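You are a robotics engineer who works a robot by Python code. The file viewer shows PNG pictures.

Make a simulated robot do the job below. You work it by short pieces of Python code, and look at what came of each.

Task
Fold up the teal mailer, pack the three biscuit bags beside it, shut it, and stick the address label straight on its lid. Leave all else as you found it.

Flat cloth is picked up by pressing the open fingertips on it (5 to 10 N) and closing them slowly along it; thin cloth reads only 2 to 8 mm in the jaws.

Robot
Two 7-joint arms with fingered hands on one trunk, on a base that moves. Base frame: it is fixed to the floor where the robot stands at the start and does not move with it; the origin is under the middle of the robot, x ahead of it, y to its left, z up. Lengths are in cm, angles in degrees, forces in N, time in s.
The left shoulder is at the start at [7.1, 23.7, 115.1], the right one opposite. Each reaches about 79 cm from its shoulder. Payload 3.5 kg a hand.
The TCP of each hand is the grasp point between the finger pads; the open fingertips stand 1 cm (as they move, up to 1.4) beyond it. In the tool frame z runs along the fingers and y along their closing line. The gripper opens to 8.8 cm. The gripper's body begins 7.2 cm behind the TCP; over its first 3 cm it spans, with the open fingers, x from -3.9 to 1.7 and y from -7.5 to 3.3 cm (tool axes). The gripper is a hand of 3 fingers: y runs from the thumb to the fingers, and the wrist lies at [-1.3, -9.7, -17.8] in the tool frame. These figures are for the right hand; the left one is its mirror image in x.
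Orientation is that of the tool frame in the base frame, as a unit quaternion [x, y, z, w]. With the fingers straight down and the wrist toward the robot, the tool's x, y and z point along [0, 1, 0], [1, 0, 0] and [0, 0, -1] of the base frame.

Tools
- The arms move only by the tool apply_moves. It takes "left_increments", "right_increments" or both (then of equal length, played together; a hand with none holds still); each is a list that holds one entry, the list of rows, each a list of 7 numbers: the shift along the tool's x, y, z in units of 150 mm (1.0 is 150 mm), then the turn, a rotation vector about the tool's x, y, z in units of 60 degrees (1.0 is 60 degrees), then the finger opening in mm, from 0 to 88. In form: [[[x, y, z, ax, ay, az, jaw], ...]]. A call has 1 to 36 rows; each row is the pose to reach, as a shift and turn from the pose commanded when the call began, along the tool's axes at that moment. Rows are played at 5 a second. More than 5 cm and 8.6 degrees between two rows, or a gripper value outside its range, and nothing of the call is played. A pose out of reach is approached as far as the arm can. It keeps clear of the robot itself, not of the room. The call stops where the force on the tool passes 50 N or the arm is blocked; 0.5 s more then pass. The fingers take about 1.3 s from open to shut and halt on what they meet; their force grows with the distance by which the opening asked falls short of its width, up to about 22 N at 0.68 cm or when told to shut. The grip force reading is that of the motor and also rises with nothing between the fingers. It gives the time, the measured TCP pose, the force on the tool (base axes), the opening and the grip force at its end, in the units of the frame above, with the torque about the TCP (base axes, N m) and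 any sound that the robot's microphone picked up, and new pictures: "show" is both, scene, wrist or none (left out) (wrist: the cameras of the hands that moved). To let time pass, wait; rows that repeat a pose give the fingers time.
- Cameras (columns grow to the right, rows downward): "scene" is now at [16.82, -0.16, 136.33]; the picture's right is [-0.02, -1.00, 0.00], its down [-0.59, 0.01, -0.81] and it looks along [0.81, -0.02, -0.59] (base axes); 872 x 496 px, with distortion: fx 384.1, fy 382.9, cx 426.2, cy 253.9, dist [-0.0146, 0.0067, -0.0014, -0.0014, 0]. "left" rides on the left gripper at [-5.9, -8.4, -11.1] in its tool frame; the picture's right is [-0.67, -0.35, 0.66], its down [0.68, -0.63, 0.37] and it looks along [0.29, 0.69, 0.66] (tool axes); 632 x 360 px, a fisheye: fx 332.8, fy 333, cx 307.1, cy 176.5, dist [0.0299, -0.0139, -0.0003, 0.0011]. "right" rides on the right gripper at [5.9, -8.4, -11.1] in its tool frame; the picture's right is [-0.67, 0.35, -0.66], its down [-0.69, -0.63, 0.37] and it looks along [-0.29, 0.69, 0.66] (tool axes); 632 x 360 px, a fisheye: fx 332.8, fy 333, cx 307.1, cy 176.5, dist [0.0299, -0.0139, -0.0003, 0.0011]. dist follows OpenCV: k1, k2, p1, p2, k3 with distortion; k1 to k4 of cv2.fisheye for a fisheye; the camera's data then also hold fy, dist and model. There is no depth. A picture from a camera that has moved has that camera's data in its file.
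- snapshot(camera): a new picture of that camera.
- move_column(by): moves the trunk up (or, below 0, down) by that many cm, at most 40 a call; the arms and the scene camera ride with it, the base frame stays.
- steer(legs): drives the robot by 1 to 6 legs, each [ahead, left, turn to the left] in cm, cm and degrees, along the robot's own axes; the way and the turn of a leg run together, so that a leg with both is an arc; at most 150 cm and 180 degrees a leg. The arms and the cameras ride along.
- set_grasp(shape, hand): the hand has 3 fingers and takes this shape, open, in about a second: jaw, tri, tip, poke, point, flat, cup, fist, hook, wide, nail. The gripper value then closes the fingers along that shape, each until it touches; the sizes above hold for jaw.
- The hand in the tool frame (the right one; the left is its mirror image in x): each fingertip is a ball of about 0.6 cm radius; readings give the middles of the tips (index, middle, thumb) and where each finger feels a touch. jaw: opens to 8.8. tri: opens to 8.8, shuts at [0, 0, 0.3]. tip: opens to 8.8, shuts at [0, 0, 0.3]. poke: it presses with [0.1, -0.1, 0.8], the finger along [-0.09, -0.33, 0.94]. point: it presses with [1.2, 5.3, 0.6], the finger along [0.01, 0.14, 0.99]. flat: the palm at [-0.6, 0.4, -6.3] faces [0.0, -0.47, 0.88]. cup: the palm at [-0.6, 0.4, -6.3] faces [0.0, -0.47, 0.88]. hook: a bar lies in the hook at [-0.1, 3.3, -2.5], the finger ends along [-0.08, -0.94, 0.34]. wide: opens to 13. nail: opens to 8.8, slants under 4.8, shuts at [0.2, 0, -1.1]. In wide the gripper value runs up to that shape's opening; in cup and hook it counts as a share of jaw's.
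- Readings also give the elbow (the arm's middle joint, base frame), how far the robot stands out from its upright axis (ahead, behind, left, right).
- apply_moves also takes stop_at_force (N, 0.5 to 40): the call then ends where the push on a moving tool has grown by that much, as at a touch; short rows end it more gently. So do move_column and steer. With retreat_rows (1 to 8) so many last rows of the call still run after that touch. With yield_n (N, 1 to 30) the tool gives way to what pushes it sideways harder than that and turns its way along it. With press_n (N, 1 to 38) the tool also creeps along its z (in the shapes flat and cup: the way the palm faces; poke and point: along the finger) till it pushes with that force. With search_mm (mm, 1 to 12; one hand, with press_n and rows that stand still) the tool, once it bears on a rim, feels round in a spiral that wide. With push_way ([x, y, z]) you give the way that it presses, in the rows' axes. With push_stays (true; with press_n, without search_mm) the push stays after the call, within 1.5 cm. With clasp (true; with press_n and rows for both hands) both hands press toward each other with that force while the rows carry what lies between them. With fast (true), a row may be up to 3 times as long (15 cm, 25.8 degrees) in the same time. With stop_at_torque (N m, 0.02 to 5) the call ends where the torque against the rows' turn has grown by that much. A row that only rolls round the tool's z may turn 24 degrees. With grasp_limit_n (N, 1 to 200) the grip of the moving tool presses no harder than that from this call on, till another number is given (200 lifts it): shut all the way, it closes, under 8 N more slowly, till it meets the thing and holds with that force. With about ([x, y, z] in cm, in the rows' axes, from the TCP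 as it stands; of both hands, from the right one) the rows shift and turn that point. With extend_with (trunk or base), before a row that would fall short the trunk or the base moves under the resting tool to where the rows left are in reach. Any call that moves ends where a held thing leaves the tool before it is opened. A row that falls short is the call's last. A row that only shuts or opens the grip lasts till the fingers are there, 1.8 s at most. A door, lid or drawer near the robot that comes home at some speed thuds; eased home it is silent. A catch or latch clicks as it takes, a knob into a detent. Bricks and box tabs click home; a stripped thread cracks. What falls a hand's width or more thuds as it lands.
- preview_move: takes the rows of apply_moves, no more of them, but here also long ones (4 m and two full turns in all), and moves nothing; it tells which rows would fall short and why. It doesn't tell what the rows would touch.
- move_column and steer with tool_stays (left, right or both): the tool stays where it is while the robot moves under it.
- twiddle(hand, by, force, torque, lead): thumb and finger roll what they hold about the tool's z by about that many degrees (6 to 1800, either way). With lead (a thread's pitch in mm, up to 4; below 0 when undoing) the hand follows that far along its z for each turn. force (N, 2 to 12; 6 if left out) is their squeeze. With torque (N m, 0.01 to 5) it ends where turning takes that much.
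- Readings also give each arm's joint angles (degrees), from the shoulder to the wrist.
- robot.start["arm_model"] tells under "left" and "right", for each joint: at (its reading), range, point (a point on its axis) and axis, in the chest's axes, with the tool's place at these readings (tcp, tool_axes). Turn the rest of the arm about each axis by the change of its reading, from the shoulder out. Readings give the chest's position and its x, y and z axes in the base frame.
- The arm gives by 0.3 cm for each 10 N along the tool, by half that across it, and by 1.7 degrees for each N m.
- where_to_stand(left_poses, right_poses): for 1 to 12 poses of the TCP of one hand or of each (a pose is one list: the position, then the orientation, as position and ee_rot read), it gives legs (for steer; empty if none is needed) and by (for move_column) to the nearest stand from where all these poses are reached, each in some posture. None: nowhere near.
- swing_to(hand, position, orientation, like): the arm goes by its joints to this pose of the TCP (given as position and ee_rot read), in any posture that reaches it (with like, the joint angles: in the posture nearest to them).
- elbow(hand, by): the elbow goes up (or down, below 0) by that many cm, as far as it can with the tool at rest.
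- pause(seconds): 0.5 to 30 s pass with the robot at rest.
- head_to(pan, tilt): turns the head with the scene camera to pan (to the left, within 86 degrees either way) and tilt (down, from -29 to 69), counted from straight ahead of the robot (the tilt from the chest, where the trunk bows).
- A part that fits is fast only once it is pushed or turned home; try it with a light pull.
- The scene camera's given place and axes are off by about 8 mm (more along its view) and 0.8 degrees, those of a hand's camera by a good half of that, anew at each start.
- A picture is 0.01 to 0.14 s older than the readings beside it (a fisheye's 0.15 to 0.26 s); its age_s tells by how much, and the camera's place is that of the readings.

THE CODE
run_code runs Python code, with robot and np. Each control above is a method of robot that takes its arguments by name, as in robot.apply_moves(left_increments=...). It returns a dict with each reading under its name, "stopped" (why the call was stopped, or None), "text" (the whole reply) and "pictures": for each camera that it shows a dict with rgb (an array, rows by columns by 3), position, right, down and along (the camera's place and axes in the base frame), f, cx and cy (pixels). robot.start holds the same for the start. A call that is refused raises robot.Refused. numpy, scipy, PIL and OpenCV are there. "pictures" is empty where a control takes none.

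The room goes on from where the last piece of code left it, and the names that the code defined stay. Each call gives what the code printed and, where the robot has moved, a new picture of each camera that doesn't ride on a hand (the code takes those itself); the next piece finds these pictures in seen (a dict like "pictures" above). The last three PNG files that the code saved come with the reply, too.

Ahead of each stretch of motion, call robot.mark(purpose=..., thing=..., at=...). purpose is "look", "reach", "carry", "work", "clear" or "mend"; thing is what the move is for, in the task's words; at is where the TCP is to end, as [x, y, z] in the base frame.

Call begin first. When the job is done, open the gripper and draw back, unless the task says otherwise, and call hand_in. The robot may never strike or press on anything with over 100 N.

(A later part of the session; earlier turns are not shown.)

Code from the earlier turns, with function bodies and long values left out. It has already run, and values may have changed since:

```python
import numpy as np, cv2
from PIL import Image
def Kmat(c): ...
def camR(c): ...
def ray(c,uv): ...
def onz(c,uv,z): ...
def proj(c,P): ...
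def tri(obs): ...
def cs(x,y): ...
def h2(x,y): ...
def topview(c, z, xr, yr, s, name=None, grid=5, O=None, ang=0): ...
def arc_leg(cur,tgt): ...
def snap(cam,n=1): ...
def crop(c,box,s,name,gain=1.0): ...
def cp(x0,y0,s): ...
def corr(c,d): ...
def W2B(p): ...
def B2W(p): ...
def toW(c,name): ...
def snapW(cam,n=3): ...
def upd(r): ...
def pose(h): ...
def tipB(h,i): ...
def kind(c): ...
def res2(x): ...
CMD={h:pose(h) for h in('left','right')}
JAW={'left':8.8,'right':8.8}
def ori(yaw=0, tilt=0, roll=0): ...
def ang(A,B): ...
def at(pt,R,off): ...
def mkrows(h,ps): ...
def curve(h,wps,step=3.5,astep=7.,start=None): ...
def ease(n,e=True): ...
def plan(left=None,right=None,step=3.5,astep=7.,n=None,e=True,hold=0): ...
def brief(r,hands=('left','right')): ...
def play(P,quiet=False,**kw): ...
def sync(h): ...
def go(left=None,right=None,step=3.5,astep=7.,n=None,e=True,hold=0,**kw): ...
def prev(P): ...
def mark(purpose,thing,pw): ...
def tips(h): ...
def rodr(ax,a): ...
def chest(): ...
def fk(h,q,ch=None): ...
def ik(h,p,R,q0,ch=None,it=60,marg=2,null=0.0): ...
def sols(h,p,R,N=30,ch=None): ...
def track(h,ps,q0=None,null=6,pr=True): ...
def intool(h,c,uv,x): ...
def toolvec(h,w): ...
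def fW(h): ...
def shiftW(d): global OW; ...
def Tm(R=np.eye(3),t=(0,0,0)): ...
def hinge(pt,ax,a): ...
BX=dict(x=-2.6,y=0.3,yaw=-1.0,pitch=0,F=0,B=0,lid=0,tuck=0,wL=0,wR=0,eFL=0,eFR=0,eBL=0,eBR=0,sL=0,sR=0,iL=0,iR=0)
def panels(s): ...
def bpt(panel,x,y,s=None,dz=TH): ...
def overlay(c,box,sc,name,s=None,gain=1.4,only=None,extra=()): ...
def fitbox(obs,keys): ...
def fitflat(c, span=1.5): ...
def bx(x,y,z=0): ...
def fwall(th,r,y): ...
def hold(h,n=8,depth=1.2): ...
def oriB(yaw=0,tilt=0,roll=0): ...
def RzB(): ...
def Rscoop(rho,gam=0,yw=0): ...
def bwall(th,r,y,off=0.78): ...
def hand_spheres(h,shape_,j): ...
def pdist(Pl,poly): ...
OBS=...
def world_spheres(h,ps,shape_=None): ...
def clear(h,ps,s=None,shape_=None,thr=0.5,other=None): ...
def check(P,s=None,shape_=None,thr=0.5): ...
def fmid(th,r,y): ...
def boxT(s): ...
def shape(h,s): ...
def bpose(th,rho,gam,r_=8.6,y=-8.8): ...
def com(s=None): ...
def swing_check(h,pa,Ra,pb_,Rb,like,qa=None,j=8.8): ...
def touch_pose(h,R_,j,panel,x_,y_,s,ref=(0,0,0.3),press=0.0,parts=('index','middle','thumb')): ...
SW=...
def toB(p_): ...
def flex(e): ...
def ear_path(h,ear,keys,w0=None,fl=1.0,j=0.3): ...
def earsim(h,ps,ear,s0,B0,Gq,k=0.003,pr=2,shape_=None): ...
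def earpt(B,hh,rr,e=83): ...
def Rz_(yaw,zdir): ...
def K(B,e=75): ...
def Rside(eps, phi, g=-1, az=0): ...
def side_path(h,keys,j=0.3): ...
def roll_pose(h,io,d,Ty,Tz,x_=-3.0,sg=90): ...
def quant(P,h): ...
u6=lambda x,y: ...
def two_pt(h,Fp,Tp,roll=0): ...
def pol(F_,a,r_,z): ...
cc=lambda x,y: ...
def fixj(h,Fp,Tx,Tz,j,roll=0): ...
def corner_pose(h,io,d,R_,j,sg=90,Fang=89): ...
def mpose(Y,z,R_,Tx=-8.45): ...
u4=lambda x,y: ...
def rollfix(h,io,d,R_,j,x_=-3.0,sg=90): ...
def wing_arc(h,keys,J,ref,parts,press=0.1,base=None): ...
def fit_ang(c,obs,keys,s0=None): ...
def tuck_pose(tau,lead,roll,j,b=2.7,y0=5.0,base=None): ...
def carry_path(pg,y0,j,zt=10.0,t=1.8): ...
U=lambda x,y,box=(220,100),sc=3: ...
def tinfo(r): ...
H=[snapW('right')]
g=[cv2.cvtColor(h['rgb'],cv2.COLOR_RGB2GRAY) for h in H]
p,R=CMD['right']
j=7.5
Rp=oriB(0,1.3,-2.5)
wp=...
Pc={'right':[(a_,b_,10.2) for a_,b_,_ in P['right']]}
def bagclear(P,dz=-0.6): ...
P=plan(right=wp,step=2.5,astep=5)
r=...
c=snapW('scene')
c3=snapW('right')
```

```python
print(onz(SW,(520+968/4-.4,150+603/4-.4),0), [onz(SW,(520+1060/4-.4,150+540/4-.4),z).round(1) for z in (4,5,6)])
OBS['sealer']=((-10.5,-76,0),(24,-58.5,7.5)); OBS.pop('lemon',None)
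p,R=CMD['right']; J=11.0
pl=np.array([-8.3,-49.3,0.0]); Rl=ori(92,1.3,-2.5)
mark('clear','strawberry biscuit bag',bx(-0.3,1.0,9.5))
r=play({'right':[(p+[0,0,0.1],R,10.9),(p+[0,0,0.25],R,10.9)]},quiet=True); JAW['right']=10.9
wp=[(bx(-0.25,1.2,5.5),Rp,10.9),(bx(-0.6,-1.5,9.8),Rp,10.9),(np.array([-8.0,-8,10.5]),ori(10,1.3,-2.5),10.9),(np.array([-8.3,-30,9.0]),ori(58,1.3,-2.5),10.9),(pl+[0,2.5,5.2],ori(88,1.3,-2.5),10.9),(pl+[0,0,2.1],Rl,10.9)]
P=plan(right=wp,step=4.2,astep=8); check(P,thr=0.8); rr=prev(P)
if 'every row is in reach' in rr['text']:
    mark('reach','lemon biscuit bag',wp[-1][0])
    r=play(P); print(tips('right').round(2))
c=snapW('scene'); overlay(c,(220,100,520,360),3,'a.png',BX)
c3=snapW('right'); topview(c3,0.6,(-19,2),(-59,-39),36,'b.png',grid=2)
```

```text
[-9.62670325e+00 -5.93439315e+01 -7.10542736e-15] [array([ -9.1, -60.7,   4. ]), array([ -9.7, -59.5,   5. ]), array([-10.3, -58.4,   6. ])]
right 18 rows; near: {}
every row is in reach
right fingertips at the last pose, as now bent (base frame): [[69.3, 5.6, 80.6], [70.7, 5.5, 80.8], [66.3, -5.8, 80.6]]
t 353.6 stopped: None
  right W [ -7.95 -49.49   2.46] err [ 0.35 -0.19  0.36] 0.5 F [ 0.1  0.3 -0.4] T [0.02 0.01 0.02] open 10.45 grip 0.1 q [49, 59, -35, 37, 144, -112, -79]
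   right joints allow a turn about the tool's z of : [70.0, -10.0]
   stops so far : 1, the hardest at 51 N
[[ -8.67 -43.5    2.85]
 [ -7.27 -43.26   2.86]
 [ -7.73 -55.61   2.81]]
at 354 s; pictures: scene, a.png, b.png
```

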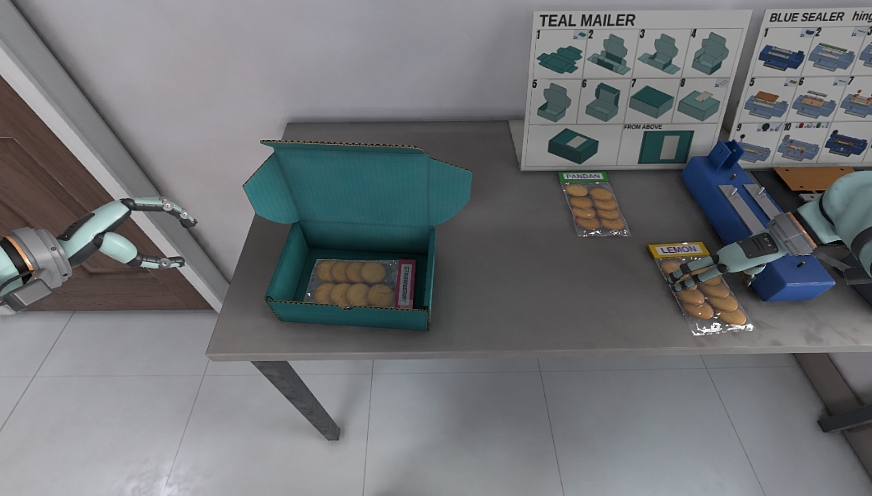

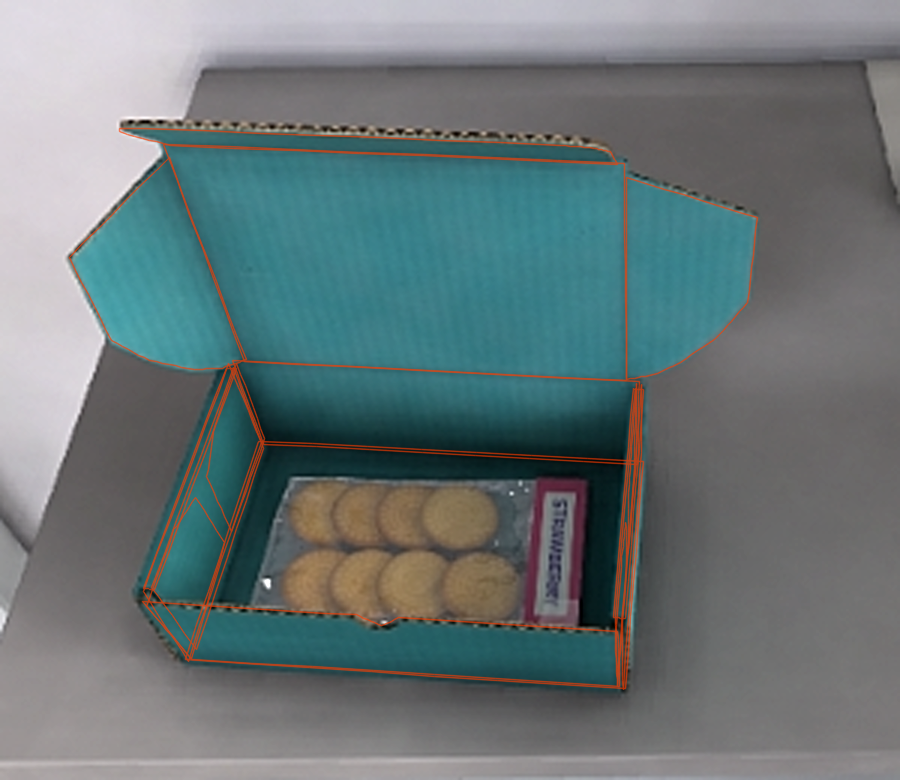

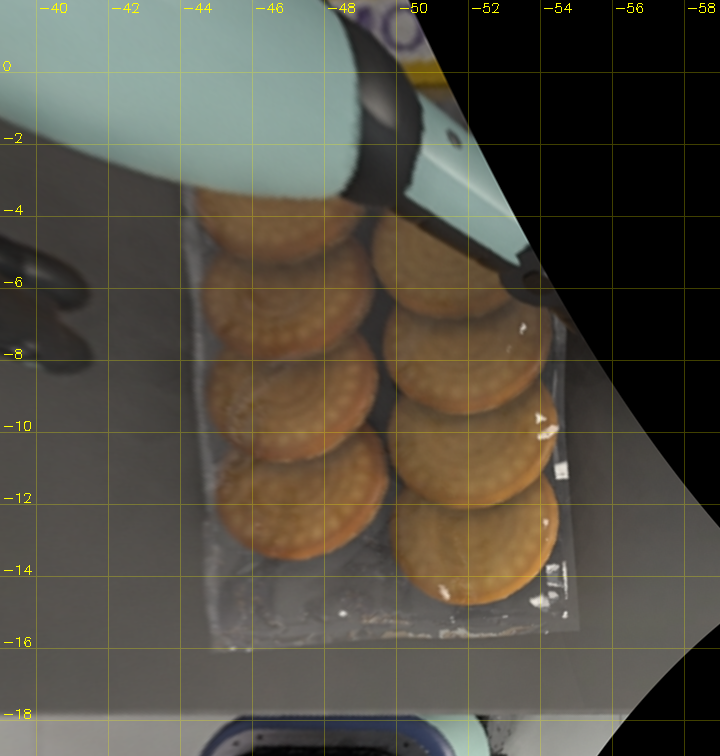

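```python
sync('right')
def grip_bag(name,pg,Rg,J=10.9,lim=5.5):
    mark('reach',name,pg+[0,0,0.2])
    r=go(right=[(pg+[0,0,1.1],Rg,J),(pg+[0,0,-0.4],Rg,J)],step=0.45,e=False,stop_at_force=2.5)
    print(tips('right').round(2))
    if tips('right')[:,2].max()>0.85: return None
    p,R=CMD['right']; mark('work',name,p)
    r=play({'right':[(p,R,7.5)]*3},grasp_limit_n=lim,press_n=2.5); tinfo(r)
    p,R=CMD['right']
    r=play({'right':[(p+[0,0,-0.25],R,7.5),(p+[0,0,-0.5],R,7.5)]}); tinfo(r)
    return r
pl=np.array([-8.05,-49.42,0.0]); Rl=ori(92.7,1.3,-2.5)
r=grip_bag('lemon biscuit bag',pl,Rl)
H=[snapW('right')]; crop(H[0],(0,0,632,360),2,'a.png')
```

```text
t 355.5 stopped: stopped in row 7 (right hand): the force on the tool changed by as much as was asked; the commanded pose now lies on the row's line, as far along as the tool got
  right W [ -8.38 -49.42   0.27] err [-0.33  0.    0.67] 0.5 F [ 0.3 -1.1  0.9] T [-0.07 -0.02  0.02] open 10.89 grip 0.1 q [49, 56, -34, 33, 142, -111, -83]
   right_touch : [None, None, [0.02, -6.11, 0.13]]
   right joints allow a turn about the tool's z of : [70.0, -10.0]
   stops so far : 1, the hardest at 51 N
   stopped in row 7 (right hand) : the force on the tool changed by as much as was asked; the commanded pose now lies on the row's line, as far along as the tool got
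[[ -9.19 -43.27   0.89]
 [ -7.75 -43.18   0.64]
 [ -8.11 -55.53   0.65]]
at 355 s; pictures: scene, a.png
```

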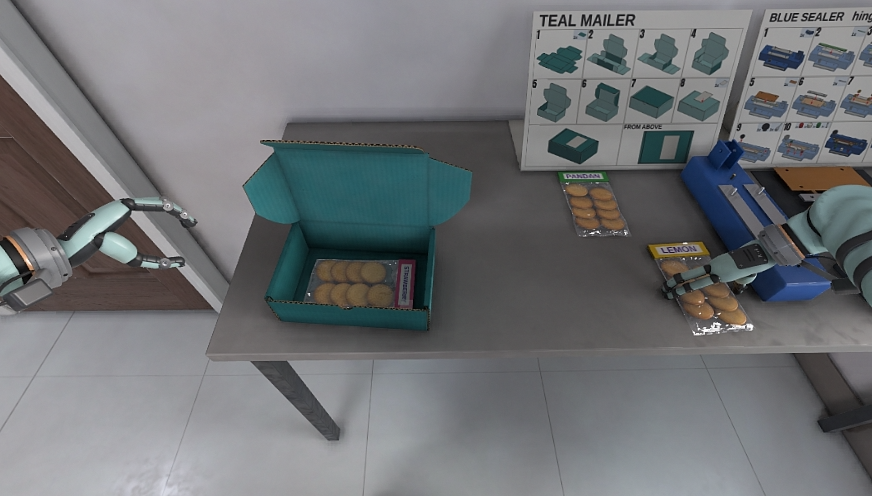

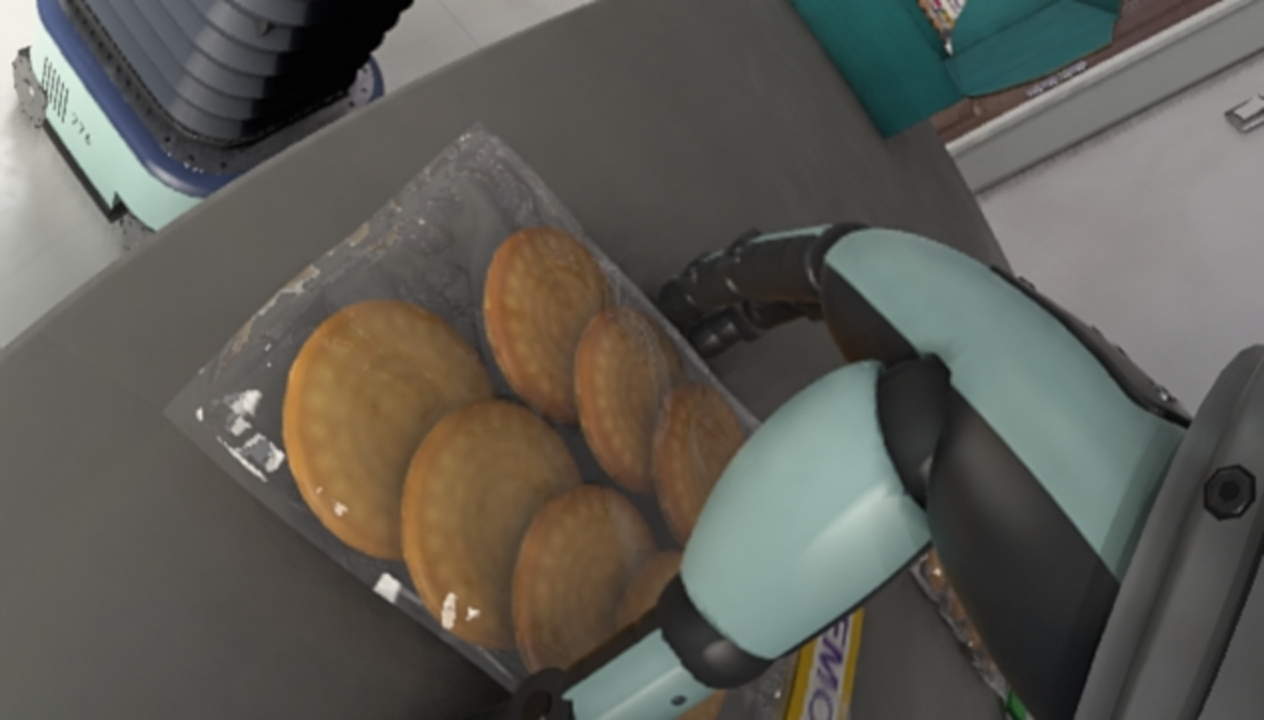

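```python
p,R=CMD['right']; Rl=ori(92.7,0.5,-2.5); p=p+[0.2,0,-0.05]
mark('work','lemon biscuit bag',p)
r=play({'right':[(p,Rl,7.5)]*3},grasp_limit_n=5.5,press_n=2.5); tinfo(r)
p,R=CMD['right']
r=play({'right':[(p+[0,0,-0.25],R,7.5),(p+[0,0,-0.5],R,7.5)]}); tinfo(r)
H=[snapW('right')]; crop(H[0],(0,0,632,360),2,'a.png')
```

```text
t 356.6 stopped: None
  right W [ -8.08 -49.46   0.54] err [ 0.1  -0.04  0.32] 0.7 F [-0.2  1.2  5.3] T [0.28 0.   0.  ] open 9.77 grip 5.2 q [50, 56, -34, 31, 142, -112, -84]
   left_mean force : [0.12, 0.05, -0.34]
   right_mean force : [-0.19, 1.36, 6.11]
   right_touch : [[0.53, 5.14, -0.14], [-0.61, 5.8, 0.57], [-0.04, -5.24, -0.5]]
   right joints allow a turn about the tool's z of : [70.0, -10.0]
   stops so far : 1, the hardest at 51 N
 tool tips [[0.48, 5.42, 0.01], [-0.97, 5.6, 0.09], [-0.05, -5.8, -0.31]] z [0.62 0.61 0.73]
t 357.1 stopped: None
  right W [ -8.11 -49.25   0.54] err [-0.04  0.23  0.66] 0.6 F [-0.  -2.3 13.7] T [ 0.76 -0.02  0.04] open 9.78 grip 5.5 q [51, 55, -34, 29, 143, -112, -84]
   right_touch : [[0.48, 5.03, -0.01], [-0.68, 5.81, 0.67], [0.02, -5.38, -0.44]]
   right joints allow a turn about the tool's z of : [70.0, 0.0]
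   stops so far : 1, the hardest at 51 N
 tool tips [[0.48, 5.42, 0.01], [-0.97, 5.6, 0.09], [-0.05, -5.8, -0.31]] z [0.68 0.67 0.67]
at 357 s; pictures: scene, a.png
```

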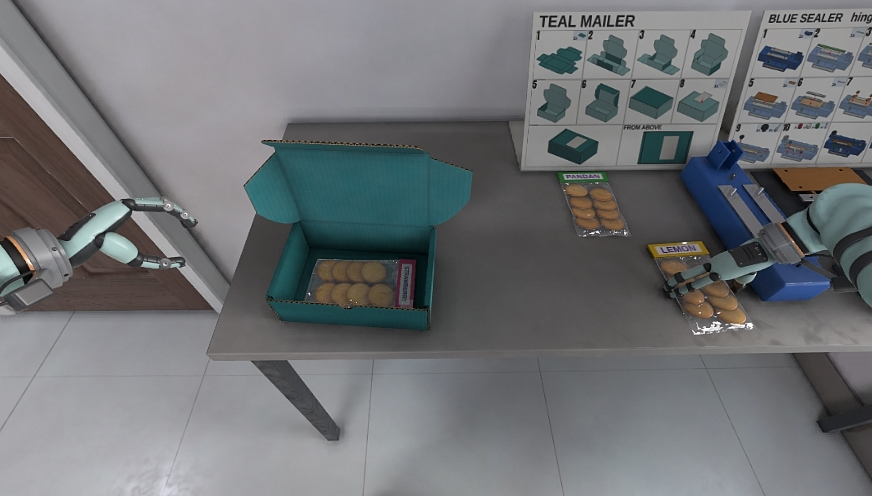

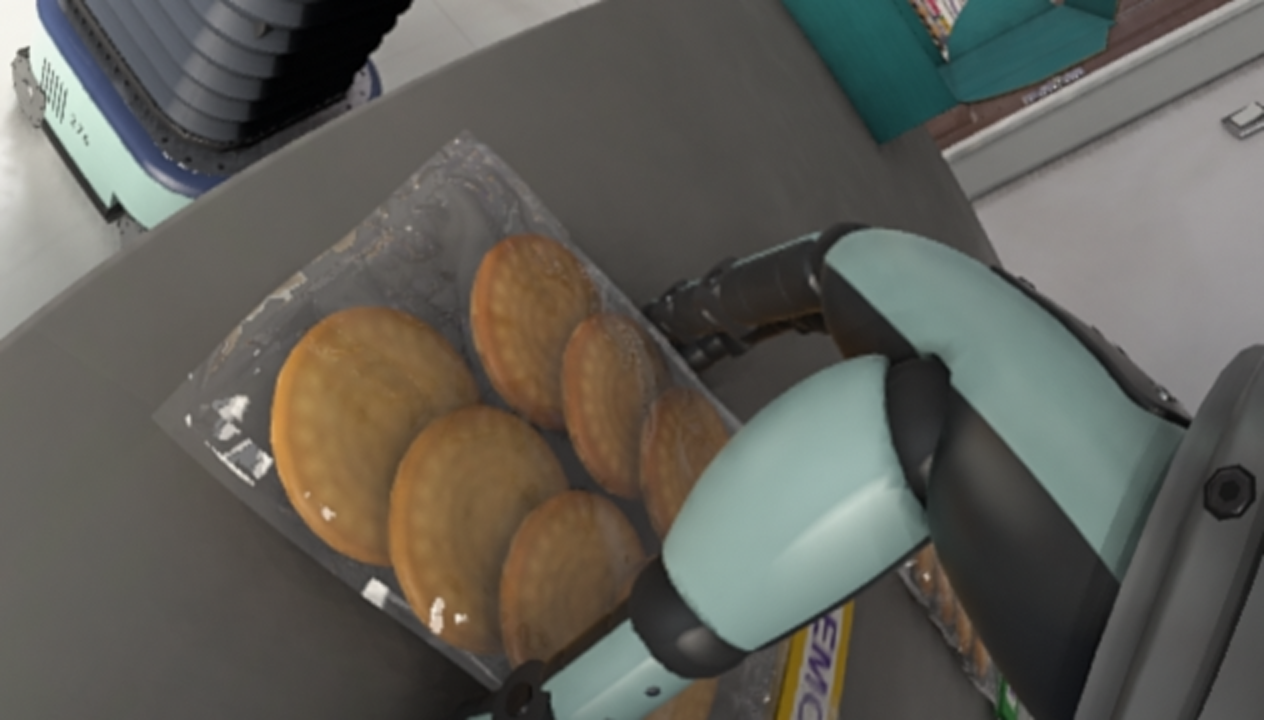

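```python
p,R=CMD['right']; pm=pose('right')[0]; j=7.5
mark('carry','lemon biscuit bag',pm+[0,0,0.8])
r=play({'right':[(np.array([p[0],p[1],z]),R,j) for z in (0.2,0.5,0.75,1.3)]}); tinfo(r)
H.append(snapW('right'))
t=r.get('right_touch')
if not r['stopped'] and t and all(x is not None for x in t):
    sync('right')
    wp=[(np.array([-8.4,-42,1.6]),ori(70,0.5,-2.5),j),(np.array([-8.4,-30,1.6]),ori(30,0.5,-2.5),j),(np.array([-8.0,-19.5,1.5]),ori(BX['yaw']+3,0.5,-2.5),j)]
    P=plan(right=wp,step=3.0,astep=7); rr=prev(P); bagclear(P); print(len(P['right']))
    if 'every row is in reach' in rr['text']:
        mark('carry','lemon biscuit bag',wp[-1][0])
        r=play(P); tinfo(r); H.append(snapW('right'))
g=[cv2.cvtColor(h['rgb'],cv2.COLOR_RGB2GRAY) for h in H]
Image.fromarray(cv2.resize(np.dstack([g[1],g[-1],g[-1]])[50:360,50:440],None,fx=3,fy=3,interpolation=cv2.INTER_CUBIC)).save('b.png')
```

```text
t 359.1 stopped: None
  right W [ -8.   -49.48   1.17] err [ 0.07  0.   -0.13] 0.4 F [-0.1  0.4 -0.3] T [ 0.01 -0.02 -0.02] open 9.7 grip 5.5 q [49, 57, -34, 35, 142, -111, -81]
   right_touch : [[0.48, 4.99, -0.1], [-0.86, 5.05, 0.12], [-0.02, -5.32, -0.38]]
   right joints allow a turn about the tool's z of : [70.0, -10.0]
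   stops so far : 1, the hardest at 51 N
 tool tips [[0.49, 5.37, -0.03], [-0.89, 5.47, 0.09], [-0.05, -5.8, -0.31]] z [1.25 1.2  1.4 ]
every row is in reach
right fingertips at the last pose, as now bent (base frame): [[83.1, 26.8, 79.5], [82.7, 25.4, 79.5], [72.5, 30.3, 79.7]]
bag near {}
15
t 363.2 stopped: None
  right W [ -8.31 -19.34   1.39] err [-0.31  0.16 -0.11] 0.3 F [-0.9 -0.3 -0.1] T [ 0.01  0.   -0.02] open 9.7 grip 5.6 q [35, 41, -42, 112, 46, -97, 87]
   right_touch : [[0.53, 4.95, 0.15], [-0.82, 5.03, 0.13], [0.03, -5.25, -0.39]]
   right joints allow a turn about the tool's z of : [90.0, -290.0]
   stops so far : 1, the hardest at 51 N
 tool tips [[0.49, 5.37, -0.03], [-0.89, 5.47, 0.09], [-0.05, -5.8, -0.31]] z [1.43 1.37 1.66]
at 363 s; pictures: scene, b.png
```

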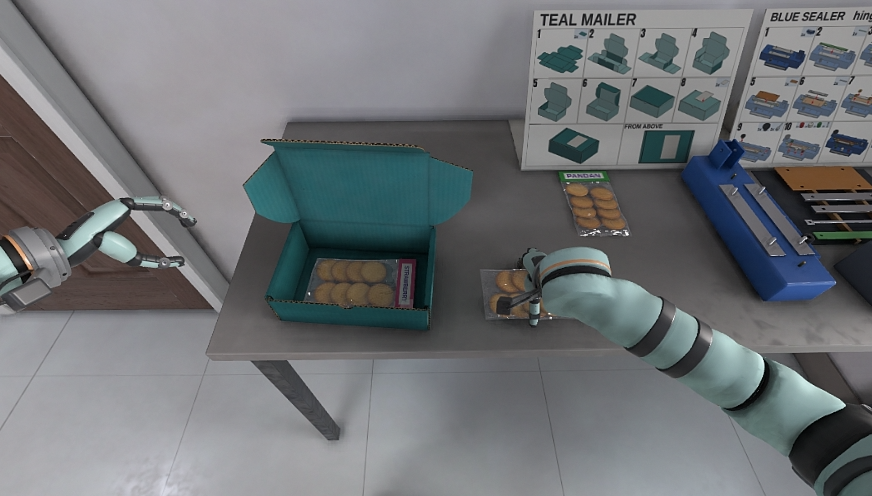

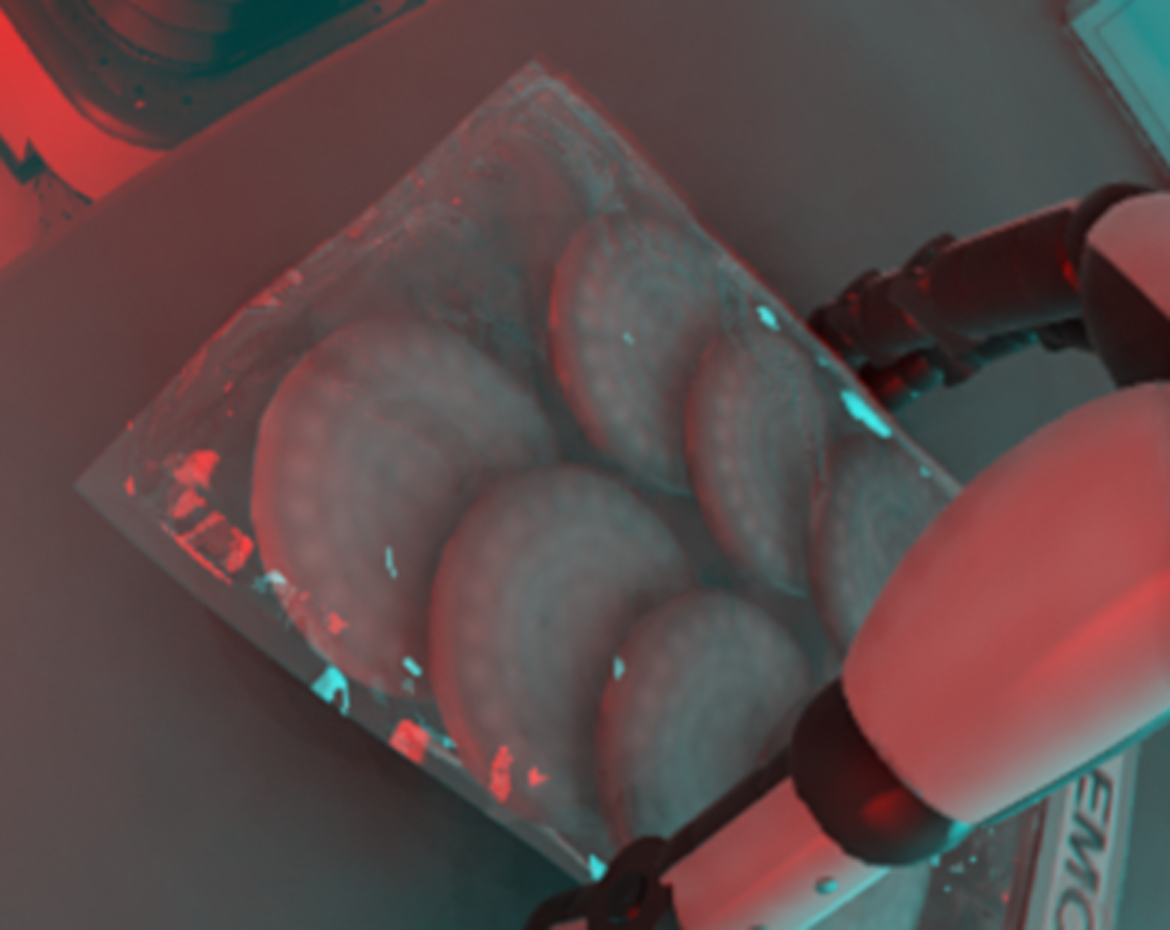

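```python
def slip(a,b):
    out=[]
    for (x0,y0,x1,y1) in ((215,95,300,175),(90,190,200,300)):
        A=cv2.cvtColor(a['rgb'],cv2.COLOR_RGB2LAB)[...,2].astype(np.float32); B=cv2.cvtColor(b['rgb'],cv2.COLOR_RGB2LAB)[...,2].astype(np.float32)
        if x0>200: x0,y0,x1,y1=225,110,345,240
        else: x0,y0,x1,y1=125,145,250,310
        M=np.float32([[1,0,x0],[0,1,y0]])
        cc,M=cv2.findTransformECC(A[y0:y1,x0:x1],B,M,cv2.MOTION_TRANSLATION,(3,100,1e-5),None,3)
        out.append((M[:,2]-[x0,y0]).round(2).tolist())
    return out
print('far row, near row px:',slip(H[0],H[1]),slip(H[0],H[2]))
sync('right'); p,R=CMD['right']; R2=ori(BX['yaw']+3,0.7,-1.5)
mark('work','lemon biscuit bag',np.array([p[0],p[1],0.4]))
r=play({'right':[(np.array([p[0],p[1],z]),R2,j) for z in (0.8,0.4,0.1,-0.05)]}); tinfo(r)
H.append(snapW('right')); print(slip(H[0],H[3]))
```

```text
far row, near row px: [[-1.94, 0.94], [-1.55, 1.23]] [[0.28, 3.14], [0.34, 2.24]]
t 364.3 stopped: None
  right W [ -8.26 -19.32   0.61] err [0.05 0.02 0.66] 0.9 F [-0.   0.4  9.4] T [ 0.01 -0.4   0.09] open 9.7 grip 5.9 q [34, 41, -43, 111, 42, -94, 86]
   right_touch : [[0.55, 5.07, -0.1], [-0.68, 5.44, 0.36], [0.08, -5.27, -0.34]]
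   right joints allow a turn about the tool's z of : [90.0, -290.0]
   stops so far : 1, the hardest at 51 N
 tool tips [[0.4, 5.53, -0.11], [-0.93, 5.65, 0.04], [0.05, -5.8, -0.2]] z [0.86 0.75 0.65]
[[3.5, 1.74], [3.36, 0.56]]
at 364 s; pictures: scene
```

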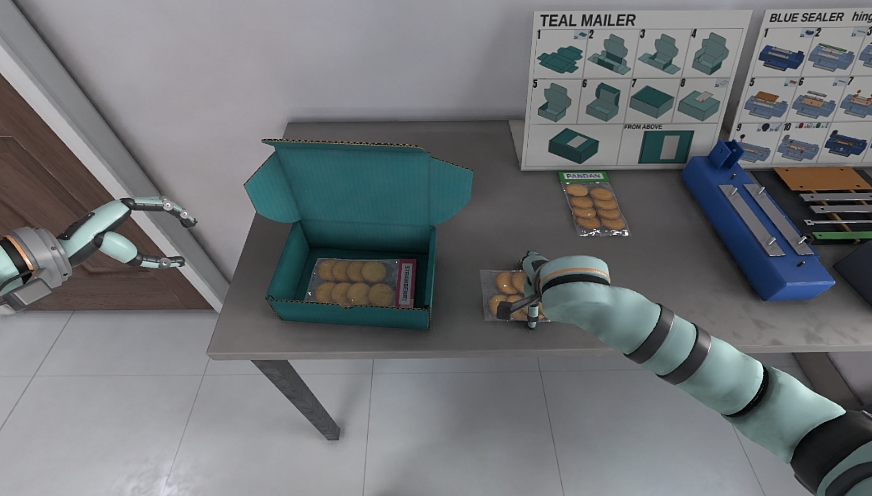

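```python
def hop(name,zend,R2,j=7.5):
    p,R=CMD['right']; Rp=oriB(0,0.7,-1.5)
    pre=[(np.array([p[0],p[1],z]),R,j) for z in (0.4,0.9)]
    old=CMD['right']; CMD['right']=pre[-1][:2]
    wp=[(np.array([p[0],p[1]+0.8,6.0]),R2,j),(np.array([-8.0,-14.0,9.9]),oriB(2,0.7,-1.5),j),(bx(-0.9,-9,10.2),oriB(1,0.7,-1.5),j),(bx(-0.3,-0.6,9.5),Rp,j),(bx(-0.05,1.3,7.0),Rp,j),(bx(0.0,1.3,zend+0.9),Rp,j)]
    P=plan(right=wp,step=2.8,astep=5); CMD['right']=old; P['right']=pre+P['right']
    bagclear(P); check({'right':[(a_,b_,10.2) for a_,b_,_ in P['right']]},thr=0.8); rr=prev(P)
    if 'every row is in reach' not in rr['text']: return
    mark('carry',name,bx(0,1.3,zend))
    r=play(P); tinfo(r)
    if not r['stopped']:
        r=go(right=[(bx(0.0,1.3,zend-0.5),Rp,j)],step=0.5,e=False,stop_at_force=1.5); tinfo(r)
        print([toB(t).round(2) for t in tips('right')])
    return r
r=hop('lemon biscuit bag',2.1,R2)
c=snapW('scene'); c3=snapW('right'); overlay(c3,(0,0,632,360),2,'b.png',BX)
```

```text
bag near {}
right 18 rows; near: {'index-table': [0.1, 0, 1], 'middle-table': [0.0, 0, 1], 'thumb-table': [0.0, 0, 1]}
every row is in reach
right fingertips at the last pose, as now bent (base frame): [[95.5, 53.3, 81.1], [95.0, 52.0, 81.1], [85.0, 57.5, 81.1]]
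t 365.7 stopped: stopped in row 5 (right hand): the held thing left the tool; the commanded pose is now the measured one
  right W [ -8.2  -19.07   3.76] err [ -2.73 -29.14   0.76] 2.8 F [ 0.2  0.6 -1.1] T [0.02 0.03 0.01] open 7.75 grip 2.9 q [36, 40, -39, 115, 49, -102, 88]
   right joints allow a turn about the tool's z of : [80.0, -300.0]
   stops so far : 1, the hardest at 51 N
   stopped in row 5 (right hand) : the held thing left the tool; the commanded pose is now the measured one
 tool tips [[0.51, 4.28, 0.29], [-0.85, 4.42, 0.28], [0.0, -4.77, 0.17]] z [3.53 3.58 3.51]
at 366 s; pictures: scene, b.png
```

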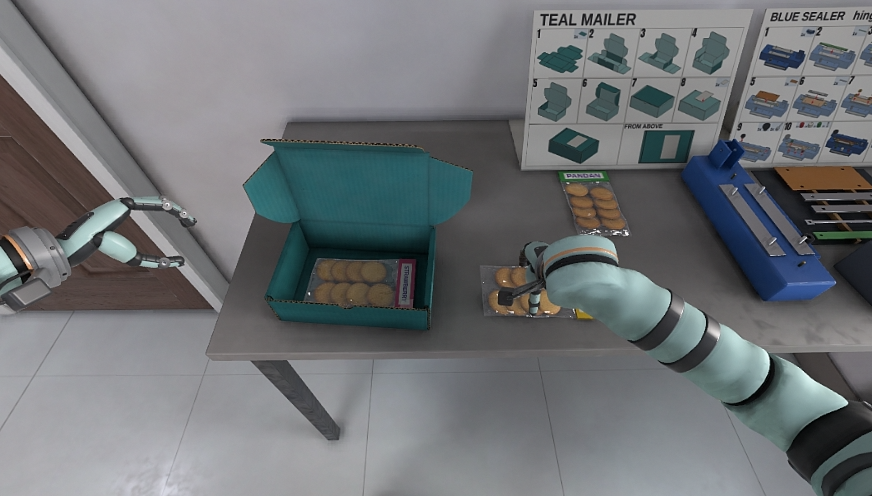

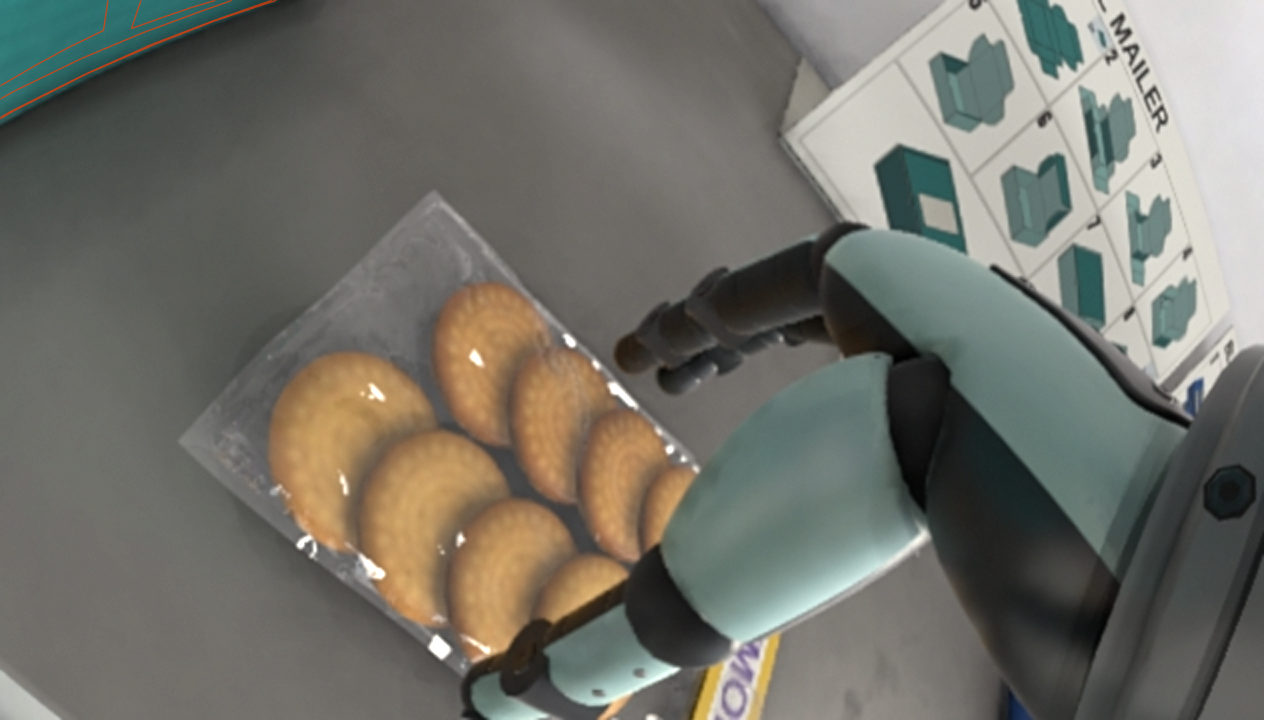

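```python
sync('right')
topview(c3,0.6,(-17,1),(-29,-9),40,'a.png',grid=2)
print(onz(c3,(434/2-.25,190/2-.25),0.6).round(2),onz(c3,(180/2-.25,440/2-.25),0.6).round(2),onz(c3,(695/2-.25,466/2-.25),0.6).round(2),onz(c3,(462/2-.25,672/2-.25),0.6).round(2))
```

```text
[ -2.14 -11.75   0.6 ] [-12.33 -11.52   0.6 ] [ -2.64 -23.9    0.6 ] [-12.59 -19.37   0.6 ]
at 366 s; pictures: a.png
```

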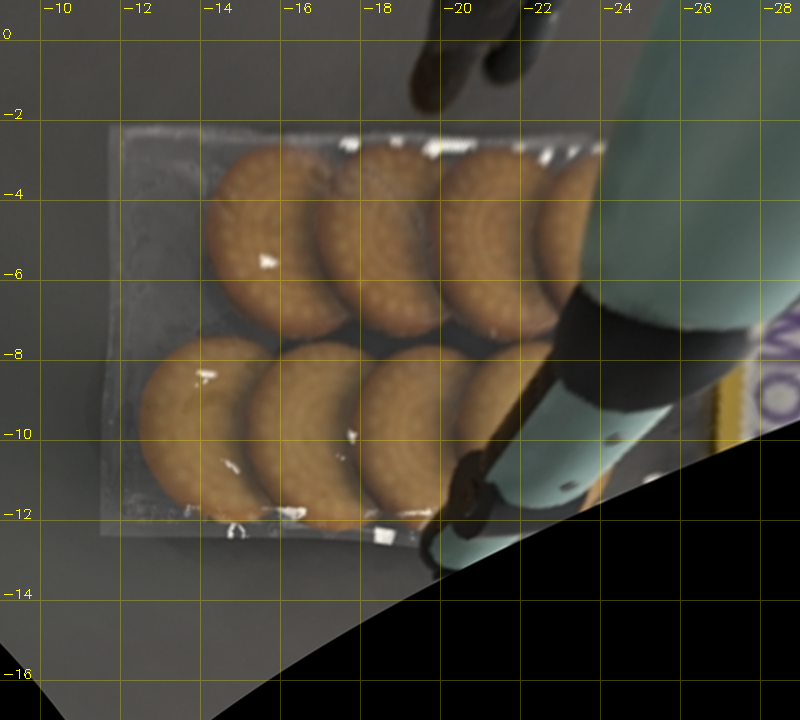

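```python
def grip_bag(name,pg,Rg,J=10.9,lim=6,purpose='reach',opened=False):
    mark(purpose,name,pg+[0,0,0.2])
    if not opened: play({'right':[((CMD['right'][0]+pg+[0,0,2.2])/2,Rg,J),(pg+[0,0,2.2],Rg,J)]},quiet=True)
    r=go(right=[(pg+[0,0,1.0],Rg,J),(pg+[0,0,-0.4],Rg,J)],step=0.45,e=False,stop_at_force=3)
    print(tips('right').round(2))
    if pose('right')[0][2]>0.5: return None
    p,R=CMD['right']; mark('work' if purpose=='reach' else purpose,name,p)
    r=play({'right':[(p,R,7.5)]*3},grasp_limit_n=lim,press_n=2.5); tinfo(r)
    p,R=CMD['right']; mark('carry',name,p+[0,0,1.1])
    r=play({'right':[(p+[0,0,z],R,7.5) for z in (0.15,0.3,0.6,1.1)]}); tinfo(r)
    return r
R2=ori(-1.8,1.0,-2.5)
r=grip_bag('lemon biscuit bag',np.array([-7.45,-19.35,0.]),R2,purpose='mend')
c3=snapW('right'); crop(c3,(0,0,632,360),2,'a.png')
```

```text
t 368.4 stopped: stopped in row 6 (right hand): the force on the tool changed by as much as was asked; the commanded pose now lies on the row's line, as far along as the tool got
  right W [ -7.4  -19.52   0.23] err [ 0.05 -0.17  0.63] 0.3 F [-0.4 -0.1  0.7] T [0.02 0.05 0.02] open 10.87 grip 0.1 q [34, 39, -42, 109, 43, -94, 84]
   right_touch : [None, None, [0.01, -6.1, 0.11]]
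   right joints allow a turn about the tool's z of : [90.0, -290.0]
   stops so far : 1, the hardest at 51 N
   stopped in row 6 (right hand) : the force on the tool changed by as much as was asked; the commanded pose now lies on the row's line, as far along as the tool got
[[ -1.43 -19.17   0.61]
 [ -1.34 -20.66   0.71]
 [-13.44 -19.26   0.46]]
t 369.6 stopped: None
  right W [ -7.48 -19.29   0.54] err [-0.08  0.24  0.31] 0.4 F [0.3 0.2 4.3] T [-0.    0.16 -0.06] open 9.26 grip 5.8 q [35, 39, -42, 109, 43, -95, 85]
   left_mean force : [-0.03, 0.42, -0.12]
   right_mean force : [0.37, 0.29, 5.18]
   right_touch : [[0.56, 5.2, -0.1], [-0.8, 5.16, -0.01], [0.04, -5.27, -0.25]]
   right joints allow a turn about the tool's z of : [90.0, -290.0]
   stops so far : 1, the hardest at 51 N
 tool tips [[0.51, 5.6, -0.1], [-0.94, 5.64, -0.03], [-0.03, -5.61, -0.2]] z [0.69 0.69 0.67]
t 370.9 stopped: None
  right W [ -7.5  -19.41   1.41] err [-0.02 -0.12 -0.1 ] 0.2 F [ 0.2 -0.8 -0.9] T [-0.01 -0.01 -0.02] open 9.25 grip 6.0 q [35, 39, -41, 110, 44, -97, 85]
   right_touch : [[0.58, 5.18, -0.08], [-0.94, 5.22, 0.01], [0.0, -5.25, -0.11]]
   right joints allow a turn about the tool's z of : [90.0, -290.0]
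   stops so far : 1, the hardest at 51 N
 tool tips [[0.51, 5.6, -0.1], [-0.94, 5.64, -0.03], [0.0, -5.7, -0.04]] z [1.58 1.58 1.36]
at 371 s; pictures: scene, a.png
```

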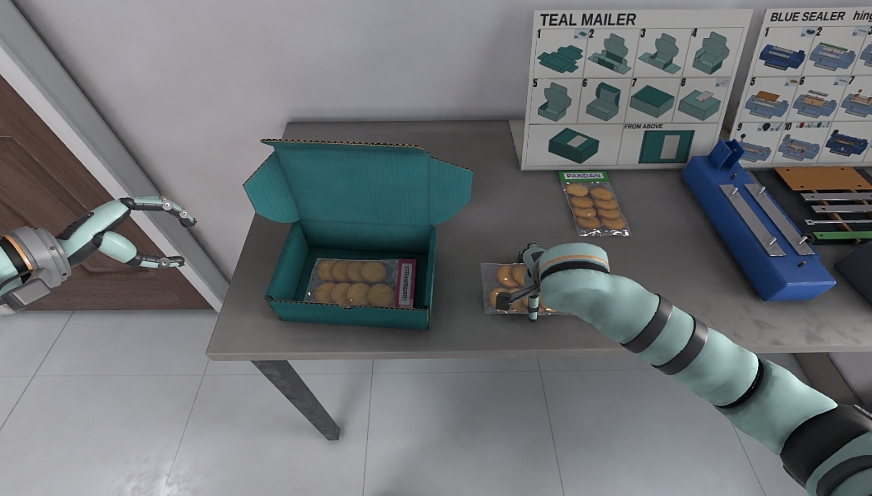

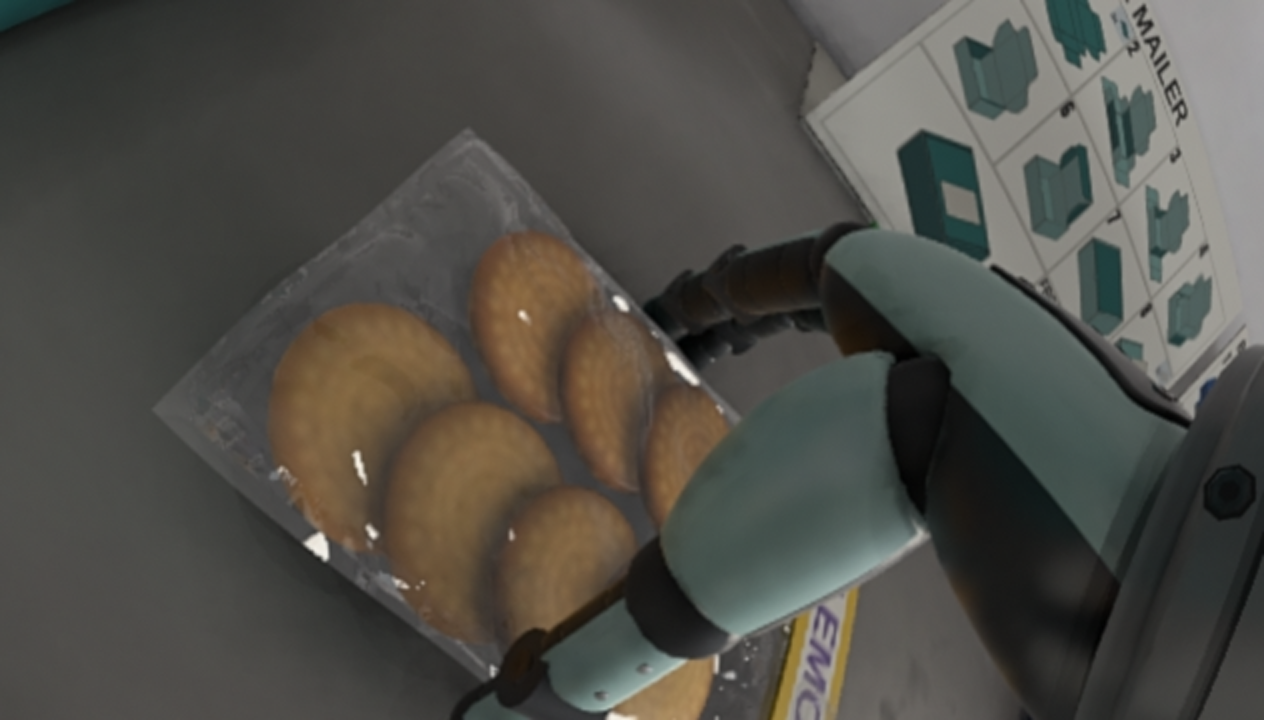

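```python
def hop(name,zend,j=7.5):
    p,R=CMD['right']; Rp=oriB(0,1.0,-2.5)
    wp=[(np.array([p[0]-0.2,p[1]+0.4,6.0]),R,j),(np.array([-7.9,-14.3,9.9]),oriB(2,1.0,-2.5),j),(bx(-0.9,-9,10.2),oriB(1,1.0,-2.5),j),(bx(-0.3,-0.6,9.5),Rp,j),(bx(-0.05,1.3,7.0),Rp,j),(bx(0.0,1.3,zend+0.6),Rp,j)]
    P=plan(right=wp,step=2.7,astep=5)
    bagclear(P); check({'right':[(a_,b_,10.2) for a_,b_,_ in P['right']]},thr=0.8); rr=prev(P)
    if 'every row is in reach' not in rr['text']: return
    mark('carry',name,bx(0,1.3,zend))
    r=play(P); tinfo(r)
    if not r['stopped']:
        r=go(right=[(bx(0.0,1.3,zend-0.7),Rp,j)],step=0.45,e=False,stop_at_force=1.5); tinfo(r)
        print([toB(t).round(2) for t in tips('right')])
    return r
r=hop('lemon biscuit bag',2.3)
c=snapW('scene'); c3=snapW('right'); overlay(c3,(0,0,632,360),2,'b.png',BX)
```

```text
bag near {}
right 16 rows; near: {}
every row is in reach
right fingertips at the last pose, as now bent (base frame): [[95.4, 53.3, 81.2], [94.8, 52.0, 81.1], [84.8, 57.4, 80.9]]
t 374.6 stopped: None
  right W [-5.42  9.99  3.02] err [ 0.06 -0.08  0.12] 0.4 F [ 0.1  1.2 -0.2] T [-0.    0.01  0.  ] open 9.45 grip 5.5 q [69, -1, -63, 66, 47, -104, 111]
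   right_touch : [[0.57, 5.18, -0.07], [-0.96, 5.19, 0.03], [0.05, -5.26, -0.09]]
   right joints allow a turn about the tool's z of : [30.0, -110.0]
   stops so far : 1, the hardest at 51 N
 tool tips [[0.51, 5.52, -0.16], [-0.94, 5.64, -0.03], [0.0, -5.7, -0.04]] z [3.28 3.21 2.93]
t 375.8 stopped: stopped in row 3 (right hand): the force on the tool changed by as much as was asked; the commanded pose now lies on the row's line, as far along as the tool got
  right W [-5.57 10.12  2.29] err [-0.09  0.04  0.69] 0.4 F [ 0.5 -0.2  0.9] T [0.02 0.07 0.08] open 9.22 grip 6.1 q [70, -1, -67, 66, 49, -101, 113]
   right_touch : [[0.5, 5.09, -0.01], [-0.91, 4.95, 0.11], [-0.06, -5.36, -0.14]]
   right joints allow a turn about the tool's z of : [30.0, -110.0]
   stops so far : 1, the hardest at 51 N
   stopped in row 3 (right hand) : the force on the tool changed by as much as was asked; the commanded pose now lies on the row's line, as far along as the tool got
 tool tips [[0.56, 5.49, -0.03], [-0.89, 5.5, 0.15], [-0.1, -5.64, -0.23]] z [2.41 2.29 2.41]
[array([5.39, 1.93, 2.41]), array([5.41, 0.47, 2.29]), array([-5.74,  1.21,  2.41])]
at 376 s; pictures: scene, b.png
```

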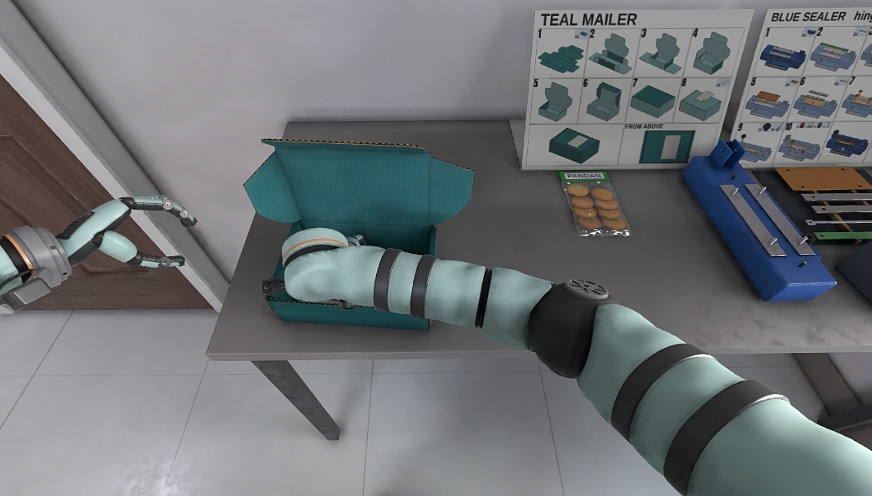

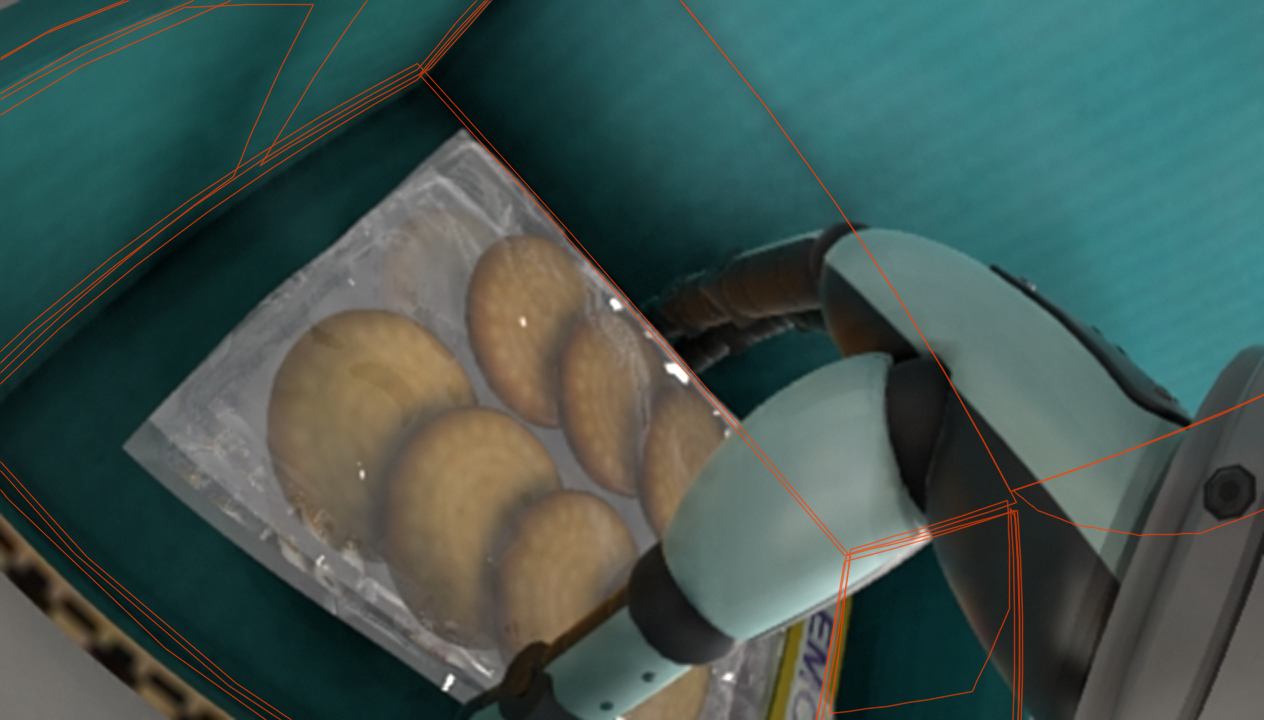

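```python
for X,roll,yaw in ((12.1,-2.5,90),(12.1,-25,90),(9.5,-25,90),(9.5,-35,90),(12.1,-40,90)):
    Rg=ori(yaw,1,roll); pg=np.array([X,-36.5,0.3])
    r_=robot.preview_move(right_increments=mkrows('right',[(np.array([-8,-15,10.]),ori(20),10.9),(np.array([0,-30,8.]),ori(70,1,roll/2),10.9),(pg+[0,0,2],Rg,10.9),(pg,Rg,10.9)]))
    print(X,roll,yaw,r_['text'].split('right fingertips')[0][:600],'\n')
```

```text
12.1 -2.5 90 right hand would fall short: row 3, 4 (row 3: the arm is stretched; short by 8.1 cm and 11.0 degrees; the last pose is in reach with the trunk moved by -20.0 cm; with extend_with the robot looks for a place from which the rows are in reach)
 

12.1 -25 90 right hand would fall short: row 3, 4 (row 3: the arm is stretched; short by 3.3 cm and 5.0 degrees; the last pose is in reach with the trunk moved by -15.0 cm; with extend_with the robot looks for a place from which the rows are in reach)
 

9.5 -25 90 right hand would fall short: row 3, 4 (row 3: the arm is stretched; short by 1.1 cm and 2.0 degrees; the last pose is in reach with the trunk moved by -10.0 cm; with extend_with the robot looks for a place from which the rows are in reach)
 

9.5 -35 90 every row is in reach
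 

12.1 -40 90 right hand would fall short: row 3, 4 (row 3: the arm is stretched; short by 0.5 cm and 1.0 degrees; the last pose is in reach with the trunk moved by -10.0 cm; with extend_with the robot looks for a place from which the rows are in reach)
at 376 s; pictures: scene
```

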